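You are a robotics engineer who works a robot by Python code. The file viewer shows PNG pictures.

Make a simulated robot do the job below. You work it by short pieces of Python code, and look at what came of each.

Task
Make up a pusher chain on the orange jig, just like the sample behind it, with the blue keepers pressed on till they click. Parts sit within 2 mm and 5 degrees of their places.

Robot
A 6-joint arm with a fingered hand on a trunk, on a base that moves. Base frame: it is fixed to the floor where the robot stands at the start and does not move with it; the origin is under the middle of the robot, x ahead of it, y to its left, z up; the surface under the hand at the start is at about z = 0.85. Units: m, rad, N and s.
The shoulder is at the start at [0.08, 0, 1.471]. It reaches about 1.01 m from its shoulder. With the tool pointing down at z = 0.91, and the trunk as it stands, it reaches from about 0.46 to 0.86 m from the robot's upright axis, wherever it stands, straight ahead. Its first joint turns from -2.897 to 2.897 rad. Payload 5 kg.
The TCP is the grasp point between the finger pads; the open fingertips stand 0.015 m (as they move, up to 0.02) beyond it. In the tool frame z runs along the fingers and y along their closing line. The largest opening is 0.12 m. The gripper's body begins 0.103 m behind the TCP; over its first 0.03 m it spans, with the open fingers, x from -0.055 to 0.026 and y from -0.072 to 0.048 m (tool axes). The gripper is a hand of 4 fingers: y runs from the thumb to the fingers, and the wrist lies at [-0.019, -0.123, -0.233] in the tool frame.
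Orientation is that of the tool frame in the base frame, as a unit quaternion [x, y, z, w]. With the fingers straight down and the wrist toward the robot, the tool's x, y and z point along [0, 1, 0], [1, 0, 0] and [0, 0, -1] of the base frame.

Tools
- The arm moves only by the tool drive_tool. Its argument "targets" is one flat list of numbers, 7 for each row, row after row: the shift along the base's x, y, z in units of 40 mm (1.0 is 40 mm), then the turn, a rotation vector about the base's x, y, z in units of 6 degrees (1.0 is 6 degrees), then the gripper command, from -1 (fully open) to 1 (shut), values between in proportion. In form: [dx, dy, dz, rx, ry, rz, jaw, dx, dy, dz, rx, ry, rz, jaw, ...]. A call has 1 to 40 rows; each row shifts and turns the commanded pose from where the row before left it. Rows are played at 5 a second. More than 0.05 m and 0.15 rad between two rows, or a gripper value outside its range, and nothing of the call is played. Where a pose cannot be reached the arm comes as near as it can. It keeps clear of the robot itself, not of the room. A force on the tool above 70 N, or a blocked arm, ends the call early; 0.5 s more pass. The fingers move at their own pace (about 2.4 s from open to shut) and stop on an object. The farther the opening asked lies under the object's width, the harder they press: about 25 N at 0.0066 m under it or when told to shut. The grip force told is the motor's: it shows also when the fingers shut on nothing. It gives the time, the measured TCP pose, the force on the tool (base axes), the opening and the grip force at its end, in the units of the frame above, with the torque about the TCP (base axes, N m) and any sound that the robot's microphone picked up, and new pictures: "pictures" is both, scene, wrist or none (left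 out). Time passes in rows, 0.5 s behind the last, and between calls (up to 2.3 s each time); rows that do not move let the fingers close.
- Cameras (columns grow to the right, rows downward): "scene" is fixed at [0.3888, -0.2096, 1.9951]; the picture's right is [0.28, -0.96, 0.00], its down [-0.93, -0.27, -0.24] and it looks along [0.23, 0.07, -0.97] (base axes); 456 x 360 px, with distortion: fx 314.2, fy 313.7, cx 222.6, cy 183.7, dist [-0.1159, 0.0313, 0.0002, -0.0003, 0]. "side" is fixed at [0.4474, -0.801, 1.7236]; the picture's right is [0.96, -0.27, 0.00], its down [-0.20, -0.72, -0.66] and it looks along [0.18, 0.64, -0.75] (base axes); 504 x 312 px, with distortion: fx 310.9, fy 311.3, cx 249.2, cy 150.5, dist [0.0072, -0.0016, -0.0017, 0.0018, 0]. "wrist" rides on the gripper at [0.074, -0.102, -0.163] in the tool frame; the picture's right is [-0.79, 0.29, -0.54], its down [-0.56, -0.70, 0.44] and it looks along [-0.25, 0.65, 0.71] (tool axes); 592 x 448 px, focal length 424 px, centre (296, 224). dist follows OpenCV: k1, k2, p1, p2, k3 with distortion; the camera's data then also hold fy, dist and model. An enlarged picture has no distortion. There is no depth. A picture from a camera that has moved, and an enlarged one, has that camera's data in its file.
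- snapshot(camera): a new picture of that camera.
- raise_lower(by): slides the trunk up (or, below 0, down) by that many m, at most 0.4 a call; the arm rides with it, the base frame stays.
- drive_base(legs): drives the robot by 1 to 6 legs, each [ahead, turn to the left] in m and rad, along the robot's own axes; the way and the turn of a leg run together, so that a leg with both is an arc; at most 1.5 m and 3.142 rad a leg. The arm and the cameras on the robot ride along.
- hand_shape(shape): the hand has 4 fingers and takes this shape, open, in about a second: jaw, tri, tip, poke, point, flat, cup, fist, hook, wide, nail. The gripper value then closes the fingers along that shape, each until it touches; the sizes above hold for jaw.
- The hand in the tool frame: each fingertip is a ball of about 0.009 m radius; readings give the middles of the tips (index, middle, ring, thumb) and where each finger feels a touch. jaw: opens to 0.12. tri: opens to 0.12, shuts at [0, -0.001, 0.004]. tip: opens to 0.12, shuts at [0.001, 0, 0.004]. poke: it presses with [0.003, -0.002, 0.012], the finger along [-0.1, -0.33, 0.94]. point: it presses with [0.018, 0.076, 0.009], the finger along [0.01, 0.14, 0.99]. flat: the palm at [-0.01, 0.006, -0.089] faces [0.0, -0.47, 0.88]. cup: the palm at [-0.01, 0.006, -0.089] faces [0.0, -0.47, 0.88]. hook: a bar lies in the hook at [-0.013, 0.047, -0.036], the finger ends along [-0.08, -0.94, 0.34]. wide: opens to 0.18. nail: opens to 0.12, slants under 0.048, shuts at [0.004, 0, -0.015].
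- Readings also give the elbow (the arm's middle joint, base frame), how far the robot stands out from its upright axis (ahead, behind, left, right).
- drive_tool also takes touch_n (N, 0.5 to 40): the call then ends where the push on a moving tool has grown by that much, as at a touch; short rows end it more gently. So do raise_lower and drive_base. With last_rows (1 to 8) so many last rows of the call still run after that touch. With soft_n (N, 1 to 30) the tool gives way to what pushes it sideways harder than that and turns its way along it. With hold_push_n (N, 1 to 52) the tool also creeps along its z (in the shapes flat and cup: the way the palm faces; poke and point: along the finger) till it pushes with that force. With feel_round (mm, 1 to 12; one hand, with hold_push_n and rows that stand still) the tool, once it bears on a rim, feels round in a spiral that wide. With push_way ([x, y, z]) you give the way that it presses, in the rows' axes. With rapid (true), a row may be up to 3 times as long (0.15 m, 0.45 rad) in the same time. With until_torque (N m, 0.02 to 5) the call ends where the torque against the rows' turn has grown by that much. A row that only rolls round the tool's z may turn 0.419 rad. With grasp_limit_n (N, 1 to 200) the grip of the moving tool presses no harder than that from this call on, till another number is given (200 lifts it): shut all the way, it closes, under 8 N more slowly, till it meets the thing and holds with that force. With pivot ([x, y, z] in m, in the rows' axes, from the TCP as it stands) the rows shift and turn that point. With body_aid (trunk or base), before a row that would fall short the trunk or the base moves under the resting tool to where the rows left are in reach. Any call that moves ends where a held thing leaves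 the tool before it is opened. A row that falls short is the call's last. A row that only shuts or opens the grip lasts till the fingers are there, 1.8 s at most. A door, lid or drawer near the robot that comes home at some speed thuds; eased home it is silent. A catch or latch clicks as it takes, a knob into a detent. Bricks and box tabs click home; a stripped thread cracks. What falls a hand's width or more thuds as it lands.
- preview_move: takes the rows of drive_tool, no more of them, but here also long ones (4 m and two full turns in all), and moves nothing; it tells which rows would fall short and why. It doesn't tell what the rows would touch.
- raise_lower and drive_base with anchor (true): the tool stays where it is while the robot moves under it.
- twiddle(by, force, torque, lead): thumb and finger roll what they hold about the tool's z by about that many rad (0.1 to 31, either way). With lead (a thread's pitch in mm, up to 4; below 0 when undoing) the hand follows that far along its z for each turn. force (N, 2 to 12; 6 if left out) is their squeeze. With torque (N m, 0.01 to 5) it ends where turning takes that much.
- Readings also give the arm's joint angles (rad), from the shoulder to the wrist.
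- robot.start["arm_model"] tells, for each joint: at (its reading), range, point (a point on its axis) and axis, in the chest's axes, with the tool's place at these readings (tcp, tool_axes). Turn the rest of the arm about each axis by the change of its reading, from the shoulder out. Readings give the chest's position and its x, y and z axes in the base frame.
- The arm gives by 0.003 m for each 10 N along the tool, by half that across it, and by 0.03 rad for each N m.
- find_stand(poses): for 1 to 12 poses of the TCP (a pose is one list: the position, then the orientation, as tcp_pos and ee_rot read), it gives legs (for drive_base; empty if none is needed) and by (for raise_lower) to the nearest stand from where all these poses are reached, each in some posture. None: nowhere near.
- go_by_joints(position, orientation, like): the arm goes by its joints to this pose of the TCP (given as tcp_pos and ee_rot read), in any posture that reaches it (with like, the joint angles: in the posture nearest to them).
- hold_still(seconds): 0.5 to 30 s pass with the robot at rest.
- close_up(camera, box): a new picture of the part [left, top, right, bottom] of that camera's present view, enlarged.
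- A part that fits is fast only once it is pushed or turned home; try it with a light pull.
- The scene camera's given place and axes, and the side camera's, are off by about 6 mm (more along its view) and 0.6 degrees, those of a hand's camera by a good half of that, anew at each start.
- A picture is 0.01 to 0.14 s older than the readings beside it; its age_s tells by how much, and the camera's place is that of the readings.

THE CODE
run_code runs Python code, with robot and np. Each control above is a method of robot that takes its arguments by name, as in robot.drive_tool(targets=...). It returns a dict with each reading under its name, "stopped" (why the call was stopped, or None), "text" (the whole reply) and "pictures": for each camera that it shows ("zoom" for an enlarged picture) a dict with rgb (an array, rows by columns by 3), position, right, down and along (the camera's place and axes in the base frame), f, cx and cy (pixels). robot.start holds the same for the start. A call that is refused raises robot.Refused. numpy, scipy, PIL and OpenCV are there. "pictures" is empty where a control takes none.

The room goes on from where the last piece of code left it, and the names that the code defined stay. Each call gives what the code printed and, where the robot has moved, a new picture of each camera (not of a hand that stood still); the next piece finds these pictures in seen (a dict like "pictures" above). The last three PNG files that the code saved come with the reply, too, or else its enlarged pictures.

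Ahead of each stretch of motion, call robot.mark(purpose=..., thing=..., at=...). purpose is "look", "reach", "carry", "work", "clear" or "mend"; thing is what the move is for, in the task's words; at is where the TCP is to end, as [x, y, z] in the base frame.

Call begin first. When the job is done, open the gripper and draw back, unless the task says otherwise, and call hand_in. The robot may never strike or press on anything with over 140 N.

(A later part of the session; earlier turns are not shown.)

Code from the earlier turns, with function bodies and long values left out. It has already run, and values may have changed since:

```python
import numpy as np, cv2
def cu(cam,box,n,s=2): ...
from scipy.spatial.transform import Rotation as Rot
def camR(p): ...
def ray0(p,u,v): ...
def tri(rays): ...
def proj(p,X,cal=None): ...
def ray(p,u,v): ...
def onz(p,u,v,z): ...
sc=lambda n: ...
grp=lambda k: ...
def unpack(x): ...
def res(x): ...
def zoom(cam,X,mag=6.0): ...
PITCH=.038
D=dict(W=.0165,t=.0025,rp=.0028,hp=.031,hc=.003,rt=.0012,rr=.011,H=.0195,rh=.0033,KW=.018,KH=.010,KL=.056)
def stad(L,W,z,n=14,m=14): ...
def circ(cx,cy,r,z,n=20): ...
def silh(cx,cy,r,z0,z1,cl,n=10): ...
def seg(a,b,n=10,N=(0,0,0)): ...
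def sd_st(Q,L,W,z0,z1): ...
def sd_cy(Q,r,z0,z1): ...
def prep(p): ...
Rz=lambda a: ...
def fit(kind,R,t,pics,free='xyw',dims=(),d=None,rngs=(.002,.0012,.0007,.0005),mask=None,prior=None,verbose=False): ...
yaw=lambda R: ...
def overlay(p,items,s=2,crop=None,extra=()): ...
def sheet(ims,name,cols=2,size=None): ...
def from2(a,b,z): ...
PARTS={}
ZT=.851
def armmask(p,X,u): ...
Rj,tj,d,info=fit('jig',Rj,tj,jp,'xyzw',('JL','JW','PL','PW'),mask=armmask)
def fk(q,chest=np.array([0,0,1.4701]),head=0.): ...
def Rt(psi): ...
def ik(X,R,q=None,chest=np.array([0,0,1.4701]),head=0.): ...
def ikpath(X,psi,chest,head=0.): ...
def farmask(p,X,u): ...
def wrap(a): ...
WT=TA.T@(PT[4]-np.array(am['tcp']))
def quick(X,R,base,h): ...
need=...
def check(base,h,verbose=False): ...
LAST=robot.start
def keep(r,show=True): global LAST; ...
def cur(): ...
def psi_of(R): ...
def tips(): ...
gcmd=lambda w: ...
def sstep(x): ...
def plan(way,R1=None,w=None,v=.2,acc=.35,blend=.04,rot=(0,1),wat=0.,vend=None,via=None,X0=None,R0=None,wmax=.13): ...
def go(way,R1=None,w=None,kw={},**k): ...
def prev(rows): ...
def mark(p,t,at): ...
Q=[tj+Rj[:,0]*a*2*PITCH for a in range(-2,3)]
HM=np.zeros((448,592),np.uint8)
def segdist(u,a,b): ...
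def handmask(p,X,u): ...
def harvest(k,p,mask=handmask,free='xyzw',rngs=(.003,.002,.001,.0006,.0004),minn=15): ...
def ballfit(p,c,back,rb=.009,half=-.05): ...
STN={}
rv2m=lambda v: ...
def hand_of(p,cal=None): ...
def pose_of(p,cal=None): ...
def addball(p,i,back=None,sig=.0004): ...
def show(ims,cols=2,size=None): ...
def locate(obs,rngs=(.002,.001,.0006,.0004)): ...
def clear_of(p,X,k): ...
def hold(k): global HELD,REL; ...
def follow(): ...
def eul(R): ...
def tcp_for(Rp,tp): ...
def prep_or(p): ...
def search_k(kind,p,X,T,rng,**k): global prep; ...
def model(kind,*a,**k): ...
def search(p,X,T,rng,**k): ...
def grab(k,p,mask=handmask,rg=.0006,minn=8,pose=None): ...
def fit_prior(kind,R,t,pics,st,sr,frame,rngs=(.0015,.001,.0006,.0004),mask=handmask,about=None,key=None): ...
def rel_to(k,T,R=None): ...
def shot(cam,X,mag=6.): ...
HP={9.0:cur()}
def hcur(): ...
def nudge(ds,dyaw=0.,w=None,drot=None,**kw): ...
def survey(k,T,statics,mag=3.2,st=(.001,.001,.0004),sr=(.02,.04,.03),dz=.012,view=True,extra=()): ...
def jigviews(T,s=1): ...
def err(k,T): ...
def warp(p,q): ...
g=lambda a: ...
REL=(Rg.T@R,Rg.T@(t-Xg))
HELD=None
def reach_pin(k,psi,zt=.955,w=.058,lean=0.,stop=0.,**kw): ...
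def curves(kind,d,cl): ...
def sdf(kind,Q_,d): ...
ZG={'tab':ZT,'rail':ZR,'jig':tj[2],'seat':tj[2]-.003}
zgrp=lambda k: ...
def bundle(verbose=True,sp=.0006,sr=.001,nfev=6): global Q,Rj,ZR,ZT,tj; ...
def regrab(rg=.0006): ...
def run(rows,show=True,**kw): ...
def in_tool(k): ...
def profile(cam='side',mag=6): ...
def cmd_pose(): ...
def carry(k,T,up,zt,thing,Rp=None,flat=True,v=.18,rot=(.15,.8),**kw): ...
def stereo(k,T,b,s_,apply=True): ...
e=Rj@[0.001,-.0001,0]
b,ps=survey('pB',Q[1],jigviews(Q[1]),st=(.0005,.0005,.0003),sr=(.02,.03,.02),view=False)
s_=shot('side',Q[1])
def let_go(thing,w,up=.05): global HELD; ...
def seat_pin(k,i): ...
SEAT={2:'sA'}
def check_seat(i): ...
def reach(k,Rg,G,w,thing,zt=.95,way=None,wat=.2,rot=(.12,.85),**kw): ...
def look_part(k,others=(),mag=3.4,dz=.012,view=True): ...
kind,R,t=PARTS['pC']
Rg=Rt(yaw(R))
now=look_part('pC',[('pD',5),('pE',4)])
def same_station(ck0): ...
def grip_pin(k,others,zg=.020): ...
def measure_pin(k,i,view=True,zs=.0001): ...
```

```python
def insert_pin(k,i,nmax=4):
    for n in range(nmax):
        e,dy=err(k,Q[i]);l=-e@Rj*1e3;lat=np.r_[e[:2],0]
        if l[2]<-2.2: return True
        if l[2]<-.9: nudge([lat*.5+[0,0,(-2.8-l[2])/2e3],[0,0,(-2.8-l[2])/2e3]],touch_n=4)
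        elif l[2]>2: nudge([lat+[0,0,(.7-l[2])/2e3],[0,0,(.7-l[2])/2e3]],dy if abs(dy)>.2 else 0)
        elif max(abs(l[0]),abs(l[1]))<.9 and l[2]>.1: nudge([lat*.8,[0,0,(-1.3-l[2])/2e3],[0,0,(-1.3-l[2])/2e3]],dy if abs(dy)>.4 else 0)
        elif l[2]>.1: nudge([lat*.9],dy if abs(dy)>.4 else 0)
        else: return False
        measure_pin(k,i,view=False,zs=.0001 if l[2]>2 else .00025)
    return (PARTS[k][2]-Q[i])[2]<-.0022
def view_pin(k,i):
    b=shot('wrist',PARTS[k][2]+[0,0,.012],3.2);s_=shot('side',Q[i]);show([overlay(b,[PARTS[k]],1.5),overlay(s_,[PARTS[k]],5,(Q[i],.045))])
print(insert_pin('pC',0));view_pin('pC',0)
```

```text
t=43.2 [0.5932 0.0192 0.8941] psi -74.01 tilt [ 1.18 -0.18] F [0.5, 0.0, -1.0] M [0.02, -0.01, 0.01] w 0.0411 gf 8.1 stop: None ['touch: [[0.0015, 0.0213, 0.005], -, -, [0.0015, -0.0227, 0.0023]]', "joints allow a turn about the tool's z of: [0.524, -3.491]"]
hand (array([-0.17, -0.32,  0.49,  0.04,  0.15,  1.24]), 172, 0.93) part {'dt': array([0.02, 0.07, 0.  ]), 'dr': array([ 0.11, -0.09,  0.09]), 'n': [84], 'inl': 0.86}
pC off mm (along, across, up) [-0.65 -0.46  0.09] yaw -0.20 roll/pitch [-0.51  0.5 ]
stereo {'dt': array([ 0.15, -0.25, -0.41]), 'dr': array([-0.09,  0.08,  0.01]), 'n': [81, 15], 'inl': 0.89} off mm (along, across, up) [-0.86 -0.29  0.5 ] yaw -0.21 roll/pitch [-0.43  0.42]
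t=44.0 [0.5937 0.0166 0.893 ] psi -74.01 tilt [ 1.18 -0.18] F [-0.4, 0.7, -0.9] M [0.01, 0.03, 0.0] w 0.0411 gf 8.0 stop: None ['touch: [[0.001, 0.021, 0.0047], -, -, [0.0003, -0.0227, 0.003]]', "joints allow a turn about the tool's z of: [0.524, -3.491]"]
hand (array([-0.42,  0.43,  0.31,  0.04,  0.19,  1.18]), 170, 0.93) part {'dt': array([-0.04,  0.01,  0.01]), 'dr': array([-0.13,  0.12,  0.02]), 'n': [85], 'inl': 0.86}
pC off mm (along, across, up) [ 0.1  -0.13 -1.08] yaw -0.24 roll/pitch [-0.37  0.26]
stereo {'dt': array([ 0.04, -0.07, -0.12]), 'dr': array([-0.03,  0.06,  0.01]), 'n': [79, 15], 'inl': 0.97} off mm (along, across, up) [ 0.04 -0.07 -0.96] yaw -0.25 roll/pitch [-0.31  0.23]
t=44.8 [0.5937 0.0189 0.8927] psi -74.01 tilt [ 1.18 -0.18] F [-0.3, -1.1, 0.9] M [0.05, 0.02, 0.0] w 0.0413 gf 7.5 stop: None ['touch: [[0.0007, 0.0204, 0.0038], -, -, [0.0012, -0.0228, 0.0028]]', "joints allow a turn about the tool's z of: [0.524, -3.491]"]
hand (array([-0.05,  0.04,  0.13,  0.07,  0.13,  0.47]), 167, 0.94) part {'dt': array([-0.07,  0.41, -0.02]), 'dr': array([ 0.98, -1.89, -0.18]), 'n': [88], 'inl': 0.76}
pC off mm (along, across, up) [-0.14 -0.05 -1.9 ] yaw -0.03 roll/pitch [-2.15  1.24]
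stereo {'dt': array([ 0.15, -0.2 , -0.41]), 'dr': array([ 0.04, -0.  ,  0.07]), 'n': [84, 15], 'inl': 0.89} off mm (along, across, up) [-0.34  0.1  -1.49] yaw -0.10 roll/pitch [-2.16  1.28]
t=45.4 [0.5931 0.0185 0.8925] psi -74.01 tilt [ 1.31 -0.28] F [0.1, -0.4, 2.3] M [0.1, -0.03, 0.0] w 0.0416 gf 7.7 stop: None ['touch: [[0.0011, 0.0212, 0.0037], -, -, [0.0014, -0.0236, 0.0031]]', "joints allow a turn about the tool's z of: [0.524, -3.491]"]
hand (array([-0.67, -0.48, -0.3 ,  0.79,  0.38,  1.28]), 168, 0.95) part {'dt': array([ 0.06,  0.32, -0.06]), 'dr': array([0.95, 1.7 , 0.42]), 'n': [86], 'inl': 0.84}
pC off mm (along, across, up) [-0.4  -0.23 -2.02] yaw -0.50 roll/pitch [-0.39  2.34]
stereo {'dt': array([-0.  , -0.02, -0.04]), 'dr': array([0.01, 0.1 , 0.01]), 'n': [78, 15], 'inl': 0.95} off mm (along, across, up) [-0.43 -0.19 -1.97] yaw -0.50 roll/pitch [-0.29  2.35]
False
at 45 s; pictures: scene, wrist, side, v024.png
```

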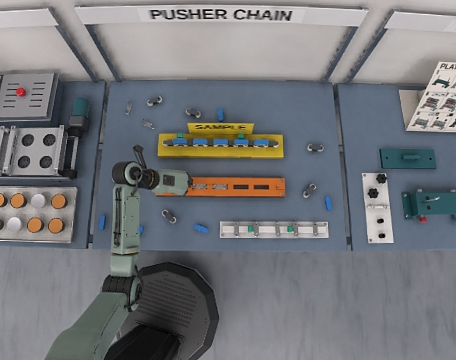

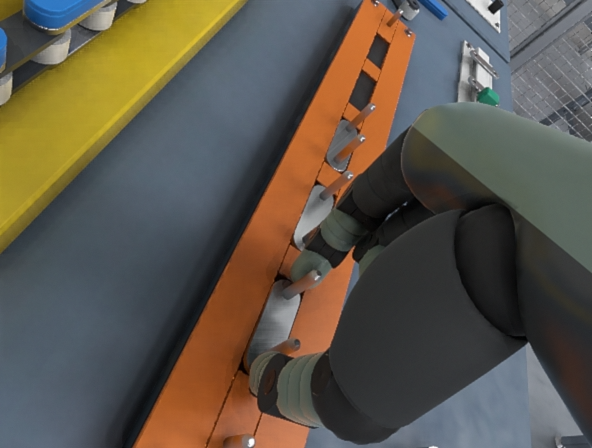

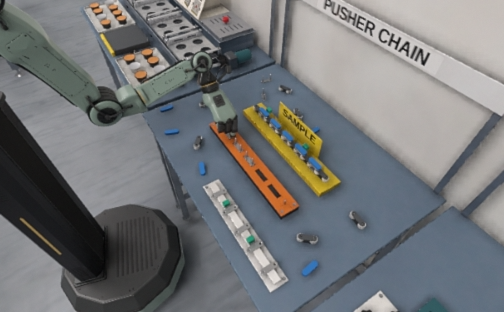

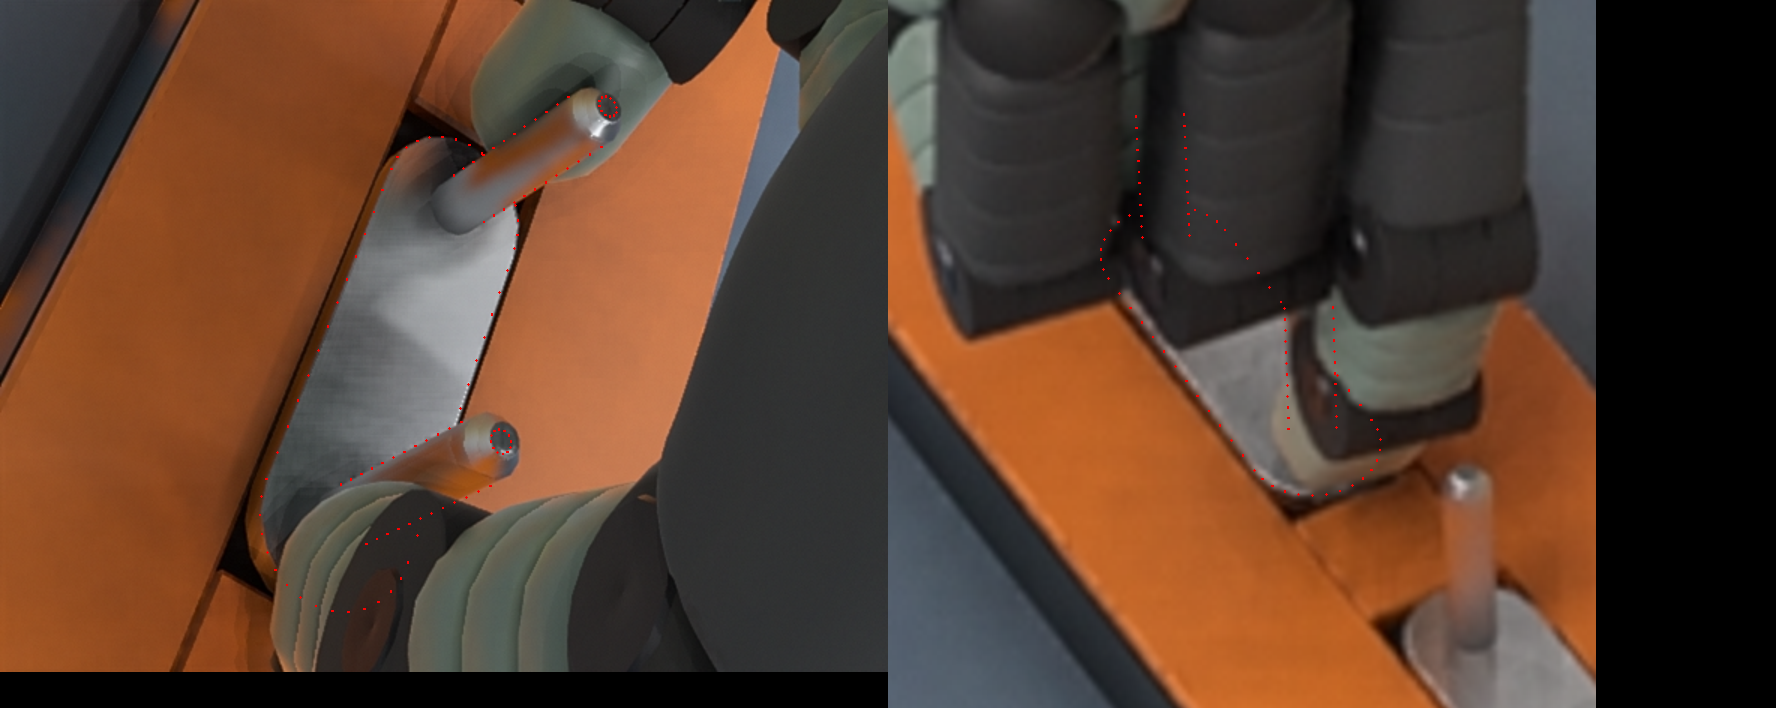

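```python
nudge([Rj@[.0008,0,.0002],[0,0,0],[0,0,-.0006]])
measure_pin('pC',0,zs=.0005)
```

```text
t=46.2 [0.5927 0.0172 0.8901] psi -74.01 tilt [ 1.18 -0.18] F [-0.2, 0.4, 2.5] M [-0.06, -0.02, 0.01] w 0.0416 gf 8.0 stop: None ['touch: [[0.0009, 0.0218, 0.0035], -, -, [0.0009, -0.0235, 0.0027]]', "joints allow a turn about the tool's z of: [0.524, -3.491]"]
hand (array([ 0.26,  0.46,  0.32, -0.05,  0.09,  1.  ]), 173, 0.94) part {'dt': array([ 0.09, -0.51, -0.73]), 'dr': array([-1.07,  0.5 ,  0.39]), 'n': [89], 'inl': 0.91}
pC off mm (along, across, up) [ 0.56 -0.01 -2.4 ] yaw -0.89 roll/pitch [0.12 1.15]
stereo {'dt': array([-0.07,  0.1 ,  0.17]), 'dr': array([-0.06, -0.02, -0.03]), 'n': [87, 16], 'inl': 0.9} off mm (along, across, up) [ 0.68 -0.09 -2.58] yaw -0.86 roll/pitch [0.1  1.09]
at 46 s; pictures: scene, wrist, side, v025.png
```

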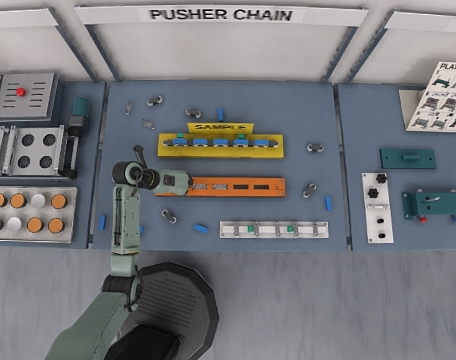

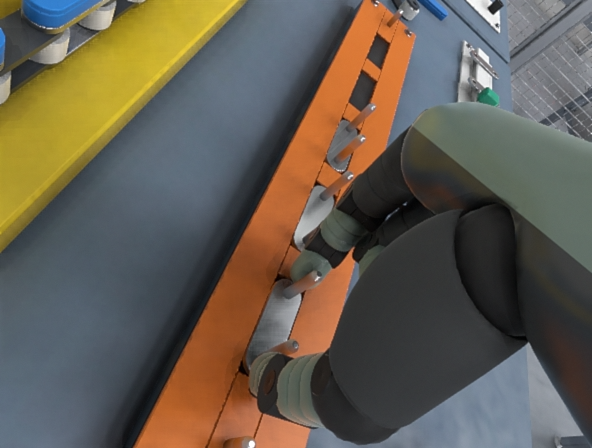

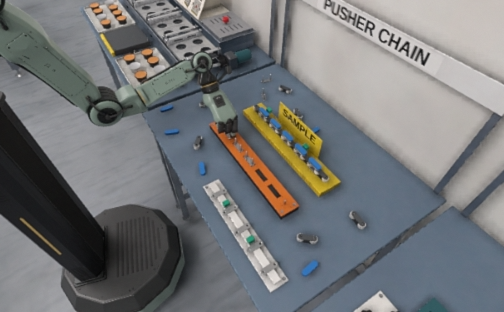

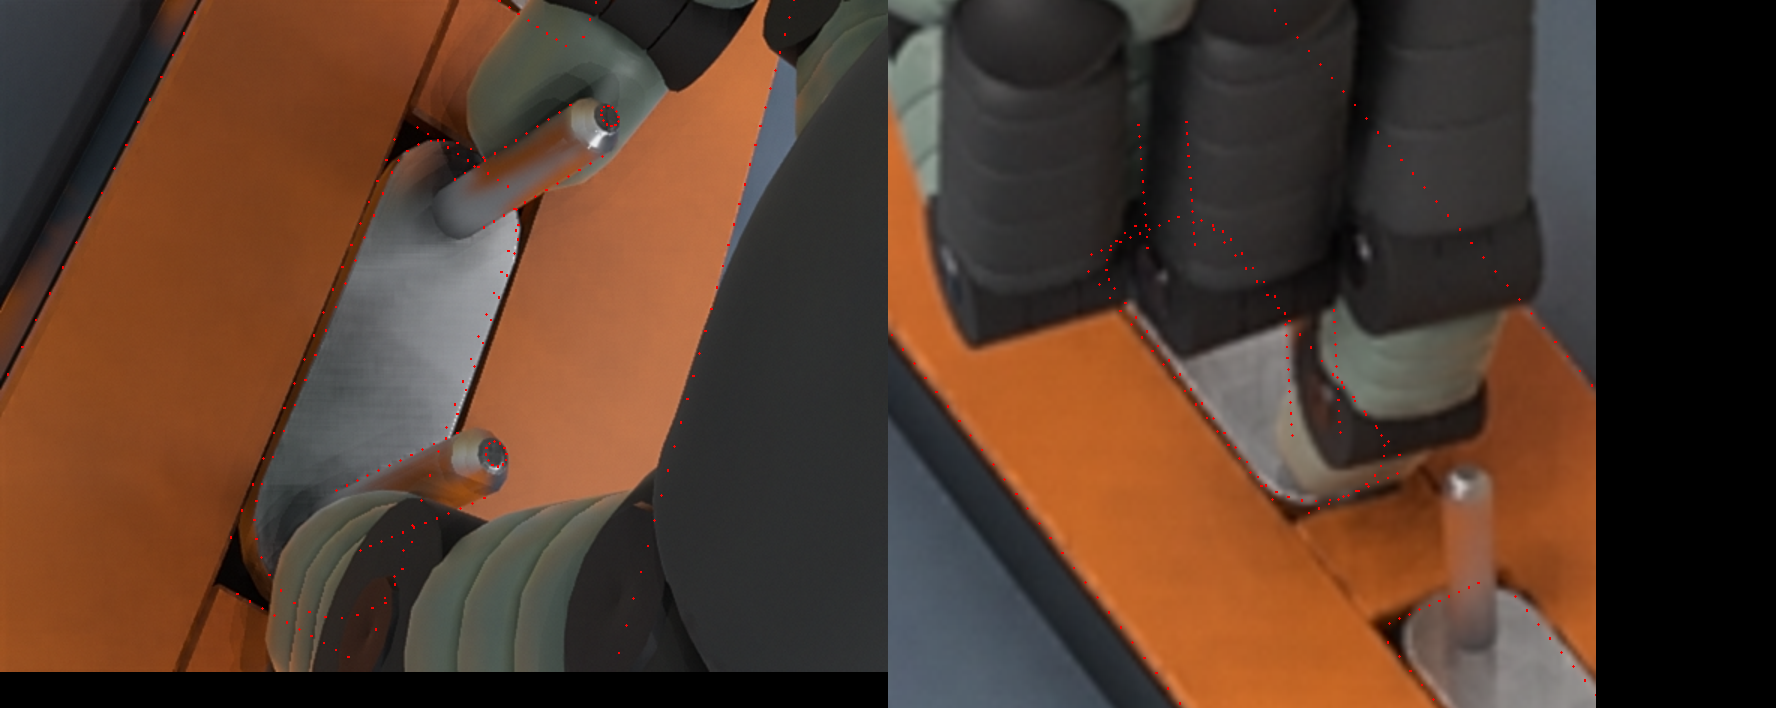

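```python
let_go('pin link',.050);seat_pin('pC',0)
def RL(psi,lean=0): return Rt(psi)@rv2m([0,np.radians(lean),0])
print(RL(16,20)@WT,RL(16,0)@WT)
def marg(X,R,base,h,dzs=(.015,.08)):
    a=[quick(X+[0,0,dz],R,base,h) for dz in dzs];return min(x[0] if x[1]>.98 or x[0]<0 else -.5 for x in a)
GAP=[tj+Rj[:,0]*(a-2.5)*2*PITCH for a in range(6)]
def table(base,h):
    print('stand',base,h)
    jobs=[('pD',6,Q[4],-74),('pD',6,Q[3],-74),('pE',79,Q[4],-74),('pE',-101,Q[4],-74),('pE',79,Q[3],-74),('pE',-101,Q[3],-74),('t2',106,Q[0]+[0,0,.02],16),('t4',106,Q[3]+[0,0,.02],16),('t2',106,Q[3]+[0,0,.02],16),('t4',106,Q[0]+[0,0,.02],16)]
    for k,p,T,pp in jobs:
        print('  ',k,p,np.round(T[:2],2),*['%d:%.2f/%.2f'%(l,marg(PARTS[k][2],RL(p,l),base,h),marg(T,RL(pp,l),base,h)) for l in(-30,-20,-10,0,10,20,30)])
    print('  ',*['%s%d:%.2f'%(k,p,marg(PARTS[k][2],RL(p),base,h,(.015,.14 if k in('rD','kE','rC') else .08))) for k,ps in need.items() if k[0] in 'rkt' for p in ps])
    print('   jig16',[round(marg(T,RL(16),base,h),2) for T in GAP])
table((0,0,0),1.47);table((0,0,0),1.33);table((.225,-.18,0),1.47);table((.225,-.18,0),1.54);table((.15,-.15,.3),1.47)
```

```text
pD 6 [ 0.68 -0.27] -30:-1.03/-0.19 -20:-0.82/0.20 -10:-0.65/0.51 0:-0.52/0.62 10:-0.45/0.73 20:-0.44/0.86 30:-0.48/0.97
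   pD 6 [ 0.66 -0.2 ] -30:-1.03/0.07 -20:-0.82/0.36 -10:-0.65/0.42 0:-0.52/0.51 10:-0.45/0.62 20:-0.44/0.77 30:-0.48/0.95
   pE 79 [ 0.68 -0.27] -30:0.26/-0.19 -20:-0.13/0.20 -10:-0.29/0.51 0:-0.63/0.62 10:-1.00/0.73 20:-1.39/0.86 30:-1.78/0.97
   pE -101 [ 0.68 -0.27] -30:-2.34/-0.19 -20:-1.99/0.20 -10:-1.66/0.51 0:-1.35/0.62 10:-1.10/0.73 20:-0.89/0.86 30:-0.76/0.97
   pE 79 [ 0.66 -0.2 ] -30:0.26/0.07 -20:-0.13/0.36 -10:-0.29/0.42 0:-0.63/0.51 10:-1.00/0.62 20:-1.39/0.77 30:-1.78/0.95
   pE -101 [ 0.66 -0.2 ] -30:-2.34/0.07 -20:-1.99/0.36 -10:-1.66/0.42 0:-1.35/0.51 10:-1.10/0.62 20:-0.89/0.77 30:-0.76/0.95
   t2 106 [0.59 0.02] -30:0.01/0.71 -20:-0.02/0.69 -10:-0.04/0.68 0:-0.04/0.63 10:-0.12/0.59 20:-0.39/0.55 30:-0.70/0.52
   t4 106 [ 0.66 -0.2 ] -30:-0.63/0.93 -20:-0.69/0.81 -10:-0.81/0.71 0:-0.97/0.63 10:-1.18/0.56 20:-1.43/0.52 30:-1.70/0.36
   t2 106 [ 0.66 -0.2 ] -30:0.01/0.93 -20:-0.02/0.81 -10:-0.04/0.71 0:-0.04/0.63 10:-0.12/0.56 20:-0.39/0.52 30:-0.70/0.36
   t4 106 [0.59 0.02] -30:-0.63/0.71 -20:-0.69/0.69 -10:-0.81/0.68 0:-0.97/0.63 10:-1.18/0.59 20:-1.43/0.55 30:-1.70/0.52
   rC39:-0.89 rD-3:-0.38 rE11:-1.73 rF64:-1.60 rF-116:-0.91 kD-67:-0.38 kD113:-2.53 kE90:-1.99 kE-90:-1.56 t1-74:0.48 t2106:-0.04 t3-69:0.70 t4106:-0.97 t5-74:0.51 rA-32:0.41 rB-24:0.52 kA104:0.27 kA-76:-0.20 kB85:0.21 kB-95:-0.24 kC-2:0.54
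   jig16 [np.float64(0.7), np.float64(0.68), np.float64(0.66), np.float64(0.66), np.float64(0.69), np.float64(0.44)]
stand (0, 0, 0) 1.33
   pD 6 [ 0.68 -0.27] -30:-0.49/0.21 -20:-0.28/0.23 -10:-0.11/0.27 0:-0.07/0.33 10:0.11/0.41 20:0.17/-0.50 30:0.15/-0.50
   pD 6 [ 0.66 -0.2 ] -30:-0.49/0.07 -20:-0.28/0.10 -10:-0.11/0.15 0:-0.07/0.21 10:0.11/-0.50 20:0.17/-0.50 30:0.15/-0.50
   pE 79 [ 0.68 -0.27] -30:0.74/0.21 -20:0.57/0.23 -10:0.30/0.27 0:-0.09/0.33 10:-0.48/0.41 20:-0.87/-0.50 30:-1.25/-0.50
   pE -101 [ 0.68 -0.27] -30:-1.87/0.21 -20:-1.52/0.23 -10:-1.18/0.27 0:-0.86/0.33 10:-0.58/0.41 20:-0.34/-0.50 30:-0.15/-0.50
   pE 79 [ 0.66 -0.2 ] -30:0.74/0.07 -20:0.57/0.10 -10:0.30/0.15 0:-0.09/0.21 10:-0.48/-0.50 20:-0.87/-0.50 30:-1.25/-0.50
   pE -101 [ 0.66 -0.2 ] -30:-1.87/0.07 -20:-1.52/0.10 -10:-1.18/0.15 0:-0.86/0.21 10:-0.58/-0.50 20:-0.34/-0.50 30:-0.15/-0.50
   t2 106 [0.59 0.02] -30:-0.23/-0.50 -20:-0.29/-0.50 -10:-0.33/-0.50 0:-0.36/-0.50 10:-0.37/-0.50 20:-0.36/-0.50 30:-0.28/-0.50
   t4 106 [ 0.66 -0.2 ] -30:-0.07/-0.50 -20:-0.16/-0.50 -10:-0.30/-0.50 0:-0.48/0.31 10:-0.69/0.28 20:-0.93/0.25 30:-1.18/0.24
   t2 106 [ 0.66 -0.2 ] -30:-0.23/-0.50 -20:-0.29/-0.50 -10:-0.33/-0.50 0:-0.36/0.31 10:-0.37/0.28 20:-0.36/0.25 30:-0.28/0.24
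   t4 106 [0.59 0.02] -30:-0.07/-0.50 -20:-0.16/-0.50 -10:-0.30/-0.50 0:-0.48/-0.50 10:-0.69/-0.50 20:-0.93/-0.50 30:-1.18/-0.50
   rC39:-0.37 rD-3:0.19 rE11:-1.26 rF64:-1.12 rF-116:-0.39 kD-67:0.20 kD113:-2.10 kE90:-1.54 kE-90:-1.08 t1-74:-0.50 t2106:-0.36 t3-69:-0.50 t4106:-0.48 t5-74:0.57 rA-32:-0.50 rB-24:-0.50 kA104:-0.50 kA-76:-0.49 kB85:-0.50 kB-95:-0.55 kC-2:-0.50
   jig16 [-0.5, -0.5, -0.5, -0.5, np.float64(0.38), np.float64(0.46)]
stand (0.225, -0.18, 0) 1.47
   pD 6 [ 0.68 -0.27] -30:-0.72/-0.06 -20:-0.40/0.02 -10:-0.11/0.12 0:0.15/0.25 10:0.35/0.42 20:0.46/0.44 30:0.50/0.43
   pD 6 [ 0.66 -0.2 ] -30:-0.72/-0.19 -20:-0.40/-0.11 -10:-0.11/-0.01 0:0.15/0.12 10:0.35/0.28 20:0.46/0.42 30:0.50/0.41
   pE 79 [ 0.68 -0.27] -30:0.95/-0.06 -20:0.90/0.02 -10:0.80/0.12 0:0.66/0.25 10:0.45/0.42 20:0.11/0.44 30:-0.24/0.43
   pE -101 [ 0.68 -0.27] -30:-1.38/-0.06 -20:-1.11/0.02 -10:-0.86/0.12 0:-0.66/0.25 10:-0.50/0.42 20:-0.41/0.44 30:-0.38/0.43
   pE 79 [ 0.66 -0.2 ] -30:0.95/-0.19 -20:0.90/-0.11 -10:0.80/-0.01 0:0.66/0.12 10:0.45/0.28 20:0.11/0.42 30:-0.24/0.41
   pE -101 [ 0.66 -0.2 ] -30:-1.38/-0.19 -20:-1.11/-0.11 -10:-0.86/-0.01 0:-0.66/0.12 10:-0.50/0.28 20:-0.41/0.42 30:-0.38/0.41
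   t2 106 [0.59 0.02] -30:-0.27/0.31 -20:-0.30/0.40 -10:-0.35/0.35 0:-0.40/0.31 10:-0.45/0.30 20:-0.49/0.32 30:-0.53/0.38
   t4 106 [ 0.66 -0.2 ] -30:-0.29/0.33 -20:-0.33/0.31 -10:-0.36/0.32 0:-0.39/0.36 10:-0.42/0.42 20:-0.43/0.37 30:-0.44/0.30
   t2 106 [ 0.66 -0.2 ] -30:-0.27/0.33 -20:-0.30/0.31 -10:-0.35/0.32 0:-0.40/0.36 10:-0.45/0.42 20:-0.49/0.37 30:-0.53/0.30
   t4 106 [0.59 0.02] -30:-0.29/0.31 -20:-0.33/0.40 -10:-0.36/0.35 0:-0.39/0.31 10:-0.42/0.30 20:-0.43/0.32 30:-0.44/0.38
   rC39:0.41 rD-3:0.67 rE11:0.69 rF64:0.11 rF-116:0.17 kD-67:0.71 kD113:-0.07 kE90:0.15 kE-90:-0.03 t1-74:0.16 t2106:-0.40 t3-69:0.32 t4106:-0.39 t5-74:0.56 rA-32:0.08 rB-24:0.09 kA104:0.66 kA-76:-0.31 kB85:0.34 kB-95:-0.49 kC-2:0.21
   jig16 [np.float64(0.39), np.float64(0.33), np.float64(0.32), np.float64(0.36), np.float64(0.45), np.float64(0.5)]
stand (0.225, -0.18, 0) 1.54
   pD 6 [ 0.68 -0.27] -30:-1.07/0.08 -20:-0.76/0.17 -10:-0.47/0.28 0:-0.24/0.43 10:-0.07/0.60 20:-0.02/0.63 30:0.04/0.63
   pD 6 [ 0.66 -0.2 ] -30:-1.07/-0.04 -20:-0.76/0.04 -10:-0.47/0.15 0:-0.24/0.29 10:-0.07/0.45 20:-0.02/0.61 30:0.04/0.61
   pE 79 [ 0.68 -0.27] -30:0.71/0.08 -20:0.65/0.17 -10:0.54/0.28 0:0.36/0.43 10:-0.01/0.60 20:-0.28/0.63 30:-0.64/0.63
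   pE -101 [ 0.68 -0.27] -30:-1.71/0.08 -20:-1.44/0.17 -10:-1.19/0.28 0:-1.00/0.43 10:-0.86/0.60 20:-0.78/0.63 30:-0.77/0.63
   pE 79 [ 0.66 -0.2 ] -30:0.71/-0.04 -20:0.65/0.04 -10:0.54/0.15 0:0.36/0.29 10:-0.01/0.45 20:-0.28/0.61 30:-0.64/0.61
   pE -101 [ 0.66 -0.2 ] -30:-1.71/-0.04 -20:-1.44/0.04 -10:-1.19/0.15 0:-1.00/0.29 10:-0.86/0.45 20:-0.78/0.61 30:-0.77/0.61
   t2 106 [0.59 0.02] -30:-0.12/0.46 -20:-0.14/0.58 -10:-0.17/0.52 0:-0.21/0.48 10:-0.26/0.48 20:-0.30/0.51 30:-0.33/0.57
   t4 106 [ 0.66 -0.2 ] -30:-0.14/0.51 -20:-0.16/0.48 -10:-0.18/0.49 0:-0.21/0.52 10:-0.22/0.59 20:-0.24/0.54 30:-0.23/0.45
   t2 106 [ 0.66 -0.2 ] -30:-0.12/0.51 -20:-0.14/0.48 -10:-0.17/0.49 0:-0.21/0.52 10:-0.26/0.59 20:-0.30/0.54 30:-0.33/0.45
   t4 106 [0.59 0.02] -30:-0.14/0.46 -20:-0.16/0.58 -10:-0.18/0.52 0:-0.21/0.48 10:-0.22/0.48 20:-0.24/0.51 30:-0.23/0.57
   rC39:-0.15 rD-3:0.60 rE11:0.40 rF64:0.28 rF-116:0.33 kD-67:0.90 kD113:-0.32 kE90:-0.24 kE-90:-0.40 t1-74:0.34 t2106:-0.21 t3-69:0.51 t4106:-0.21 t5-74:0.73 rA-32:0.24 rB-24:0.27 kA104:0.84 kA-76:-0.11 kB85:0.54 kB-95:-0.29 kC-2:0.42
   jig16 [np.float64(0.57), np.float64(0.52), np.float64(0.51), np.float64(0.54), np.float64(0.62), np.float64(0.69)]
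stand (0.15, -0.15, 0.3) 1.47
   pD 6 [ 0.68 -0.27] -30:-0.77/0.08 -20:-0.49/0.15 -10:-0.23/0.24 0:-0.03/0.35 10:0.13/0.50 20:0.24/0.63 30:0.26/0.60
   pD 6 [ 0.66 -0.2 ] -30:-0.77/-0.04 -20:-0.49/0.03 -10:-0.23/0.12 0:-0.03/0.24 10:0.13/0.39 20:0.24/0.57 30:0.26/0.54
   pE 79 [ 0.68 -0.27] -30:0.81/0.08 -20:0.72/0.15 -10:0.58/0.24 0:0.36/0.35 10:-0.11/0.50 20:-0.35/0.63 30:-0.72/0.60
   pE -101 [ 0.68 -0.27] -30:-1.67/0.08 -20:-1.36/0.15 -10:-1.09/0.24 0:-0.85/0.35 10:-0.65/0.50 20:-0.52/0.63 30:-0.45/0.60
   pE 79 [ 0.66 -0.2 ] -30:0.81/-0.04 -20:0.72/0.03 -10:0.58/0.12 0:0.36/0.24 10:-0.11/0.39 20:-0.35/0.57 30:-0.72/0.54
   pE -101 [ 0.66 -0.2 ] -30:-1.67/-0.04 -20:-1.36/0.03 -10:-1.09/0.12 0:-0.85/0.24 10:-0.65/0.39 20:-0.52/0.57 30:-0.45/0.54
   t2 106 [0.59 0.02] -30:-0.19/0.51 -20:-0.24/0.46 -10:-0.29/0.41 0:-0.34/0.40 10:-0.38/0.42 20:-0.42/0.46 30:-0.44/0.53
   t4 106 [ 0.66 -0.2 ] -30:-0.17/0.48 -20:-0.20/0.48 -10:-0.23/0.51 0:-0.25/0.53 10:-0.26/0.44 20:-0.25/0.37 30:-0.22/0.32
   t2 106 [ 0.66 -0.2 ] -30:-0.19/0.48 -20:-0.24/0.48 -10:-0.29/0.51 0:-0.34/0.53 10:-0.38/0.44 20:-0.42/0.37 30:-0.44/0.32
   t4 106 [0.59 0.02] -30:-0.17/0.51 -20:-0.20/0.46 -10:-0.23/0.41 0:-0.25/0.40 10:-0.26/0.42 20:-0.25/0.46 30:-0.22/0.53
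   rC39:-0.11 rD-3:0.60 rE11:-0.01 rF64:0.13 rF-116:0.30 kD-67:0.79 kD113:-0.77 kE90:-0.55 kE-90:-0.50 t1-74:0.32 t2106:-0.34 t3-69:0.51 t4106:-0.25 t5-74:0.66 rA-32:0.17 rB-24:0.35 kA104:0.55 kA-76:-0.32 kB85:0.37 kB-95:-0.46 kC-2:0.25
   jig16 [np.float64(0.46), np.float64(0.45), np.float64(0.48), np.float64(0.56), np.float64(0.56), np.float64(0.53)]
at 48 s; pictures: scene, wrist, side
```

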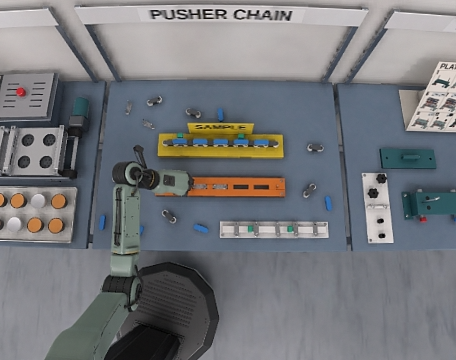

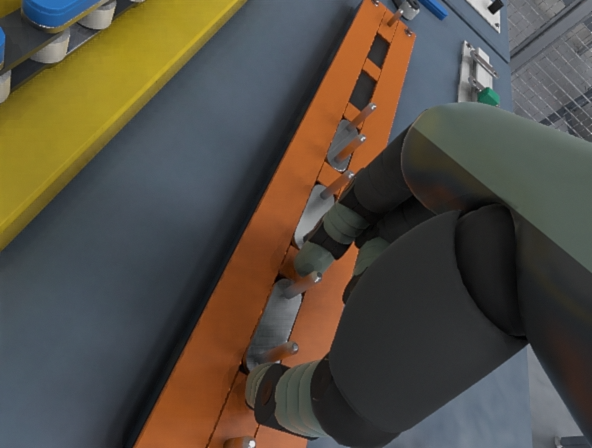

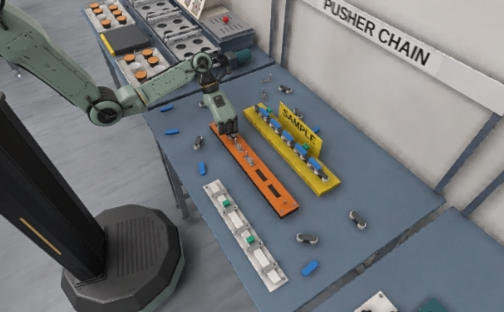

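```python
kind,R,t=PARTS['rA'];Rg=Rt(wrap(yaw(R)+90));print(psi_of(Rg))
reach('rA',Rg,t+[0,0,.0145+.005]-Rg@[.0005,-.0007,0],.036,'roller link',zt=.94,wat=.3)
print(LAST['fingertips'])
now=look_part('rA',[('pE',5)],dz=.012)
show(check_seat(0)+[profile()],3)
```

```text
-32.481878467235454
12 rows; every row is in reach
fingertips at the last pose, as now bent (base frame): [[0.571, 0.228, 0.865], [0.532, 0.238, 0.927], [0.517, 0.222, 0.937], [0.512, 0.265, 0.867]]
t=50.5 [0.5417 0.247  0.8713] psi -32.87 tilt [-0.26 -0.01] F [-0.7, 0.3, 0.1] M [-0.01, 0.02, -0.02] w 0.0377 gf 0.1 stop: None ["joints allow a turn about the tool's z of: [1.047, -4.014]"]
[[0.0015, 0.0273, 0.0051], [-0.0119, -0.0042, -0.0566], [-0.0329, -0.0078, -0.0654], [-0.0001, -0.0278, 0.0033]]
hand (array([-0.29, -0.71, -0.16,  0.79,  1.93,  1.69]), 129, 0.76) in tool (array([0.0005, 0.0002, 0.0207]), np.float64(-89.67672784641577))
sC 0.95 off mm (along, across, up) [ 0.35 -0.24 -3.33] yaw -0.36 roll/pitch [0.1  0.36]
  flat: off mm (along, across, up) [ 0.48 -0.31 -3.07] yaw -0.41 roll/pitch [0. 0.]
at 51 s; pictures: scene, wrist, side, v026.png, v027.png
```

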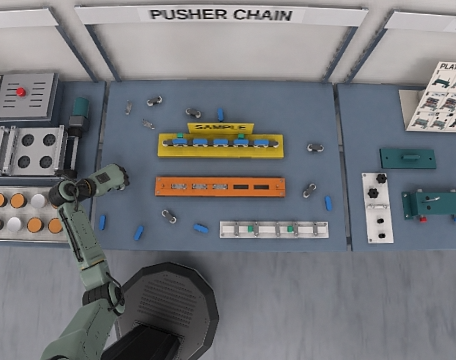

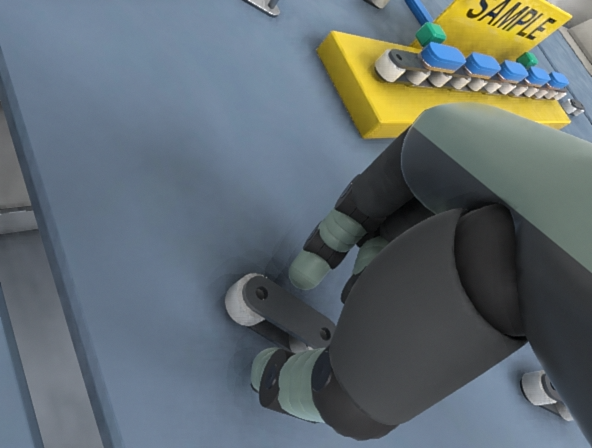

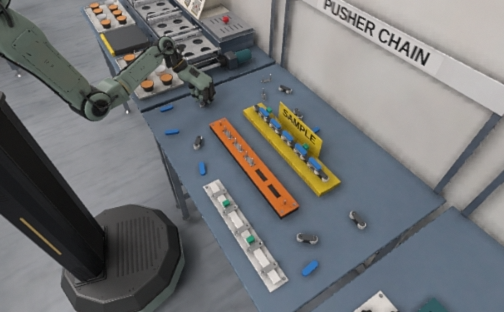

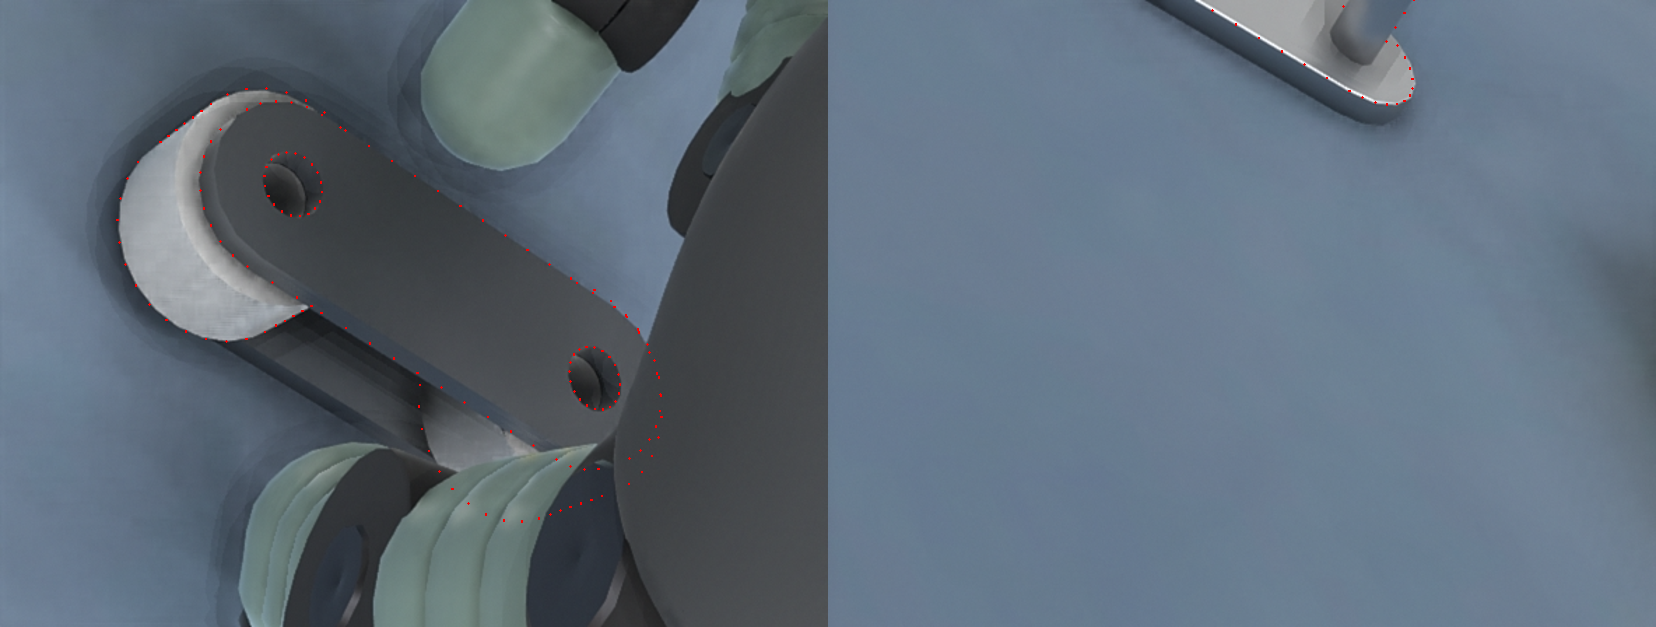

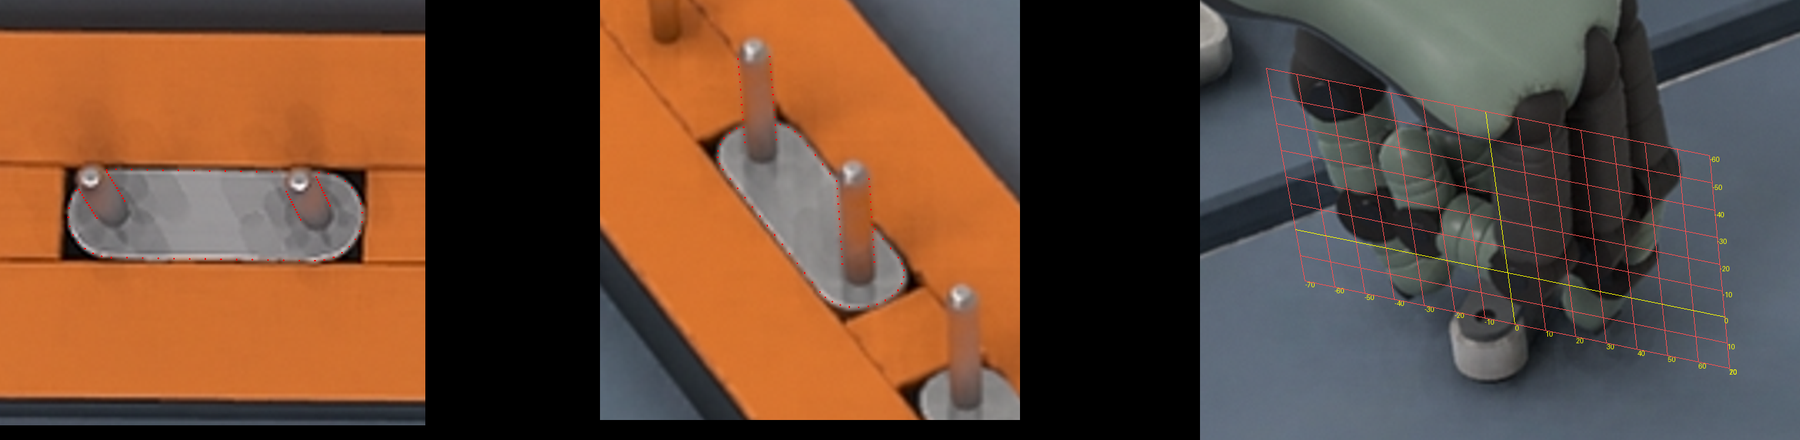

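```python
def in_tool(k):
    X,R=hcur();kind,Rp,tp=PARTS[k];return R.T@(tp-X),(yaw(Rp)-psi_of(R)+45)%90-45
l,dy=in_tool('rA');X,Rh=hcur();e=Rh@(l-[.0005,-.0007,.0152])
nudge([e*[1,1,.5],e*[0,0,.5]],dy)
now=look_part('rA',[('pE',5)],view=False);ck=LAST['clock']
run([[0,0,0,0,0,0,1]],grasp_limit_n=7.9);same_station(ck);print(LAST['fingertips'])
p=shot('wrist',PARTS['rA'][2]+[0,0,.012],3.4);s_=shot('side',PARTS['rA'][2])
R,t,info=fit_prior(*PARTS['rA'],[p],(.001,.001,.001),(.05,.05,.03),hcur()[1]);print(info,eul(R))
show([overlay(p,[('rol',R,t)],1.5),overlay(s_,[('rol',R,t)],5,(t,.045))])
```

```text
t=51.2 [0.5419 0.2461 0.8648] psi -32.36 tilt [-0.26 -0.01] F [0.2, 0.5, 1.8] M [-0.02, -0.07, -0.02] w 0.0382 gf 0.1 stop: None ['touch: [[0.0045, 0.029, 0.0166], -, -, -]', "joints allow a turn about the tool's z of: [1.745, -4.014]"]
hand (array([ 0.5 , -0.32,  0.41,  0.73,  0.8 ,  0.88]), 114, 0.74) in tool (array([ 0.0005, -0.0017,  0.0151]), np.float64(-0.19921401277775885))
t=52.7 [0.5439 0.2456 0.8679] psi -32.36 tilt [-0.35 -0.32] F [1.5, -0.8, 4.6] M [-0.03, -0.09, 0.02] w 0.0023 gf 6.6 stop: None ['mean force: [0.76, -0.7, 2.9]', 'touch: [[0.0054, 0.0144, 0.0109], -, -, [0.0007, -0.0093, 0.0015]]', "joints allow a turn about the tool's z of: [1.745, -4.014]"]
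[[0.0019, 0.0132, 0.0066], [-0.0119, -0.0042, -0.0566], [-0.0329, -0.0078, -0.0654], [0.0001, -0.0169, 0.0044]]
{'dt': array([0.2 , 0.51, 0.7 ]), 'dr': array([-1.29, -0.95, -1.28]), 'n': [79], 'inl': 0.84} [ 1.27 -0.96]
at 53 s; pictures: scene, wrist, side, v028.png
```

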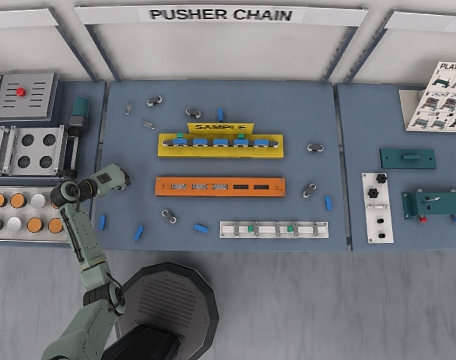

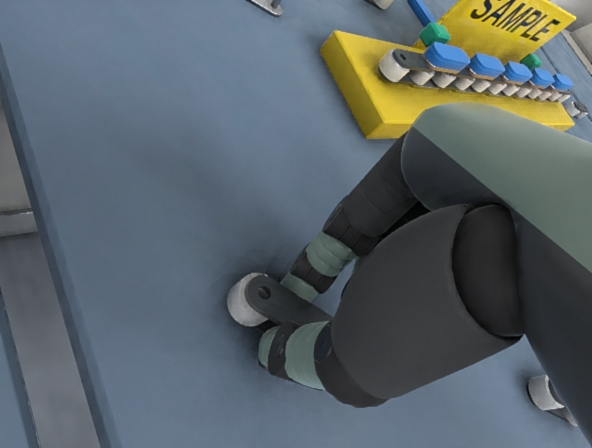

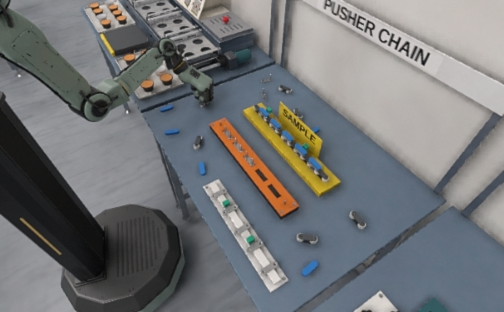

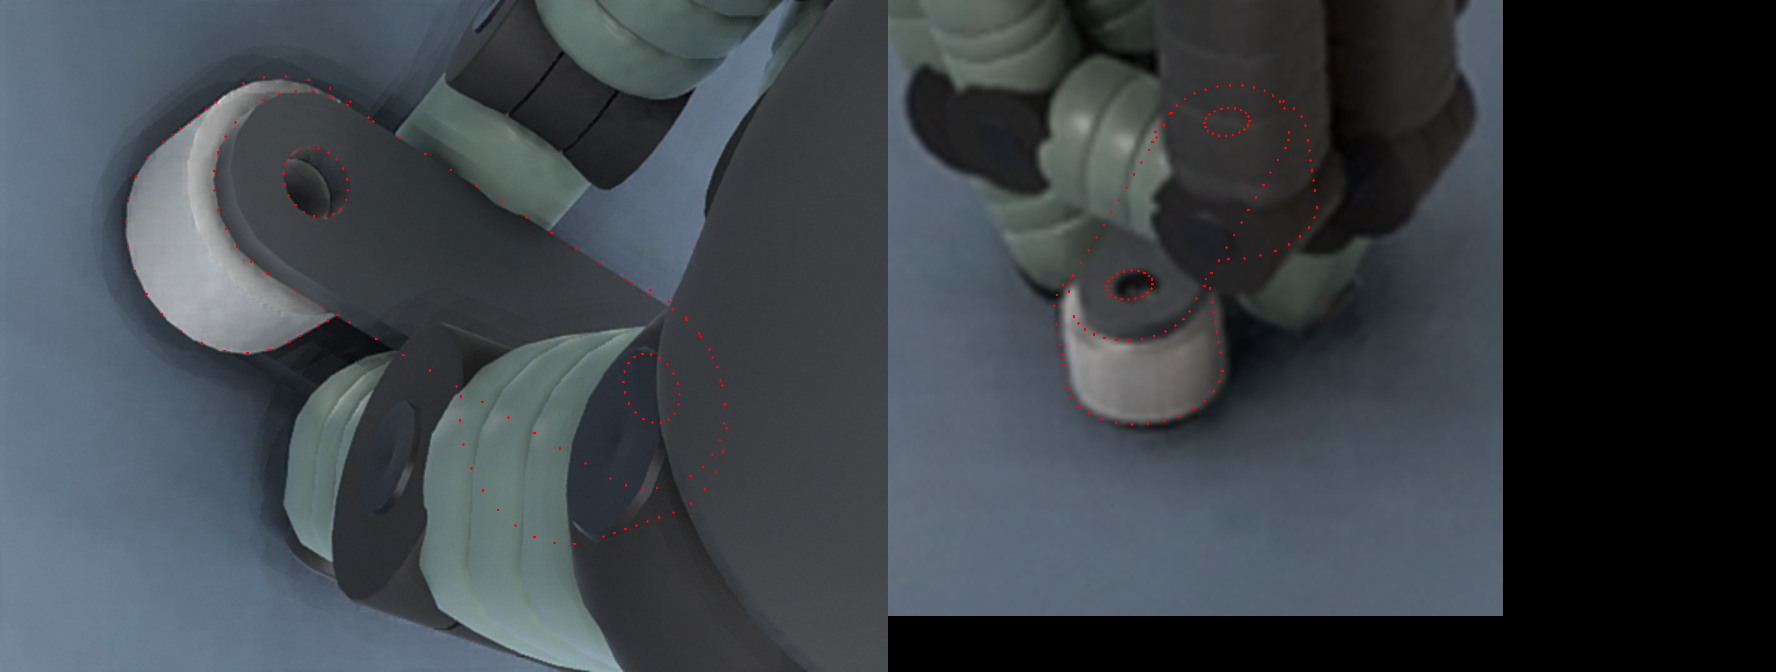

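```python
D['rg']=.0008
R_,t_,d,info=fit(*PARTS['rA'],[now[0][0]],'xyw',('rg','rh','W','rr','t'),mask=handmask,rngs=(.001,.0006,.0004));print({k:round(d[k]*1e3,2) for k in('rg','rh','W','rr','t')},t_-PARTS['rA'][2],info['inl'])
D['rg']=d['rg']
PARTS['rA'][1:]=R,np.r_[t[:2],ZT+.0005];hold('rA');print(REL[1])
HM0=HM.copy();HM1=np.zeros_like(HM)
cv2.fillPoly(HM1,[np.array([(405,105),(450,95),(592,130),(592,448),(300,448),(255,375),(256,338),(276,320),(328,316),(338,288),(345,262),(322,240),(335,200),(375,155)],np.int32)],1)
_hm=handmask
def handmask(p,X,u):
    global HM
    if 'hand' in p: HM=HM1 if p['hand'][2][3][1]>-.022 else HM0
    return _hm(p,X,u)
fit_prior.__defaults__=((.0015,.001,.0006,.0004),handmask,None,None)
def pin_xy(j):
    """j = 0..11 from the left"""
    if j in(0,11): return tj+Rj[:,0]*(j-5.5)*PITCH
    _,R,t=PARTS[SEAT[(j-1)//2]];return np.r_[(t+R[:,0]*(PITCH/2)*(1 if j%2==0 else -1))[:2],tj[2]]
def site(j):
    a,b=pin_xy(j),pin_xy(j+1);R,t=from2(a,b,tj[2]);return R,t,np.linalg.norm(a-b)
Rs,Ts,dist=site(0);print(dist,yaw(Rs))
carry('rA',Ts,.034,.965,'roller link',Rp=Rs,psi=16);print(LAST['fingertips'])
follow();b=shot('wrist',PARTS['rA'][2]+[0,0,.0],2.6);s_=shot('side',PARTS['rA'][2])
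show([overlay(b,[PARTS['rA'],PARTS['jig'],PARTS['sC']],1.5),overlay(s_,[PARTS['rA'],PARTS['sC']],5,(PARTS['rA'][2],.055))])
```

```text
{'rg': np.float64(0.3), 'rh': np.float64(3.26), 'W': np.float64(17.2), 'rr': np.float64(10.97), 't': np.float64(3.07)} [0. 0. 0.] 0.9270833333333334
[ 0.0007 -0.0011  0.0146]
0.03848571271065589 -73.81887244900459
13 rows; every row is in reach
fingertips at the last pose, as now bent (base frame): [[0.597, 0.061, 0.914], [0.586, 0.042, 0.977], [0.588, 0.021, 0.987], [0.569, 0.051, 0.918]]
t=55.8 [0.5849 0.0563 0.9214] psi 14.96 tilt [0.56 1.3 ] F [0.0, 0.7, -0.3] M [0.0, 0.01, 0.01] w 0.0092 gf 8.0 stop: None ['touch: [[0.0025, 0.0081, 0.001], -, -, [-0.0001, -0.0086, 0.0]]', "joints allow a turn about the tool's z of: [1.745, -1.571]"]
[[0.0017, 0.0115, 0.0047], [-0.01, -0.0023, -0.0686], [-0.0328, -0.0043, -0.0775], [-0.0001, -0.0149, 0.0026]]
at 56 s; pictures: scene, wrist, side, v029.png
```

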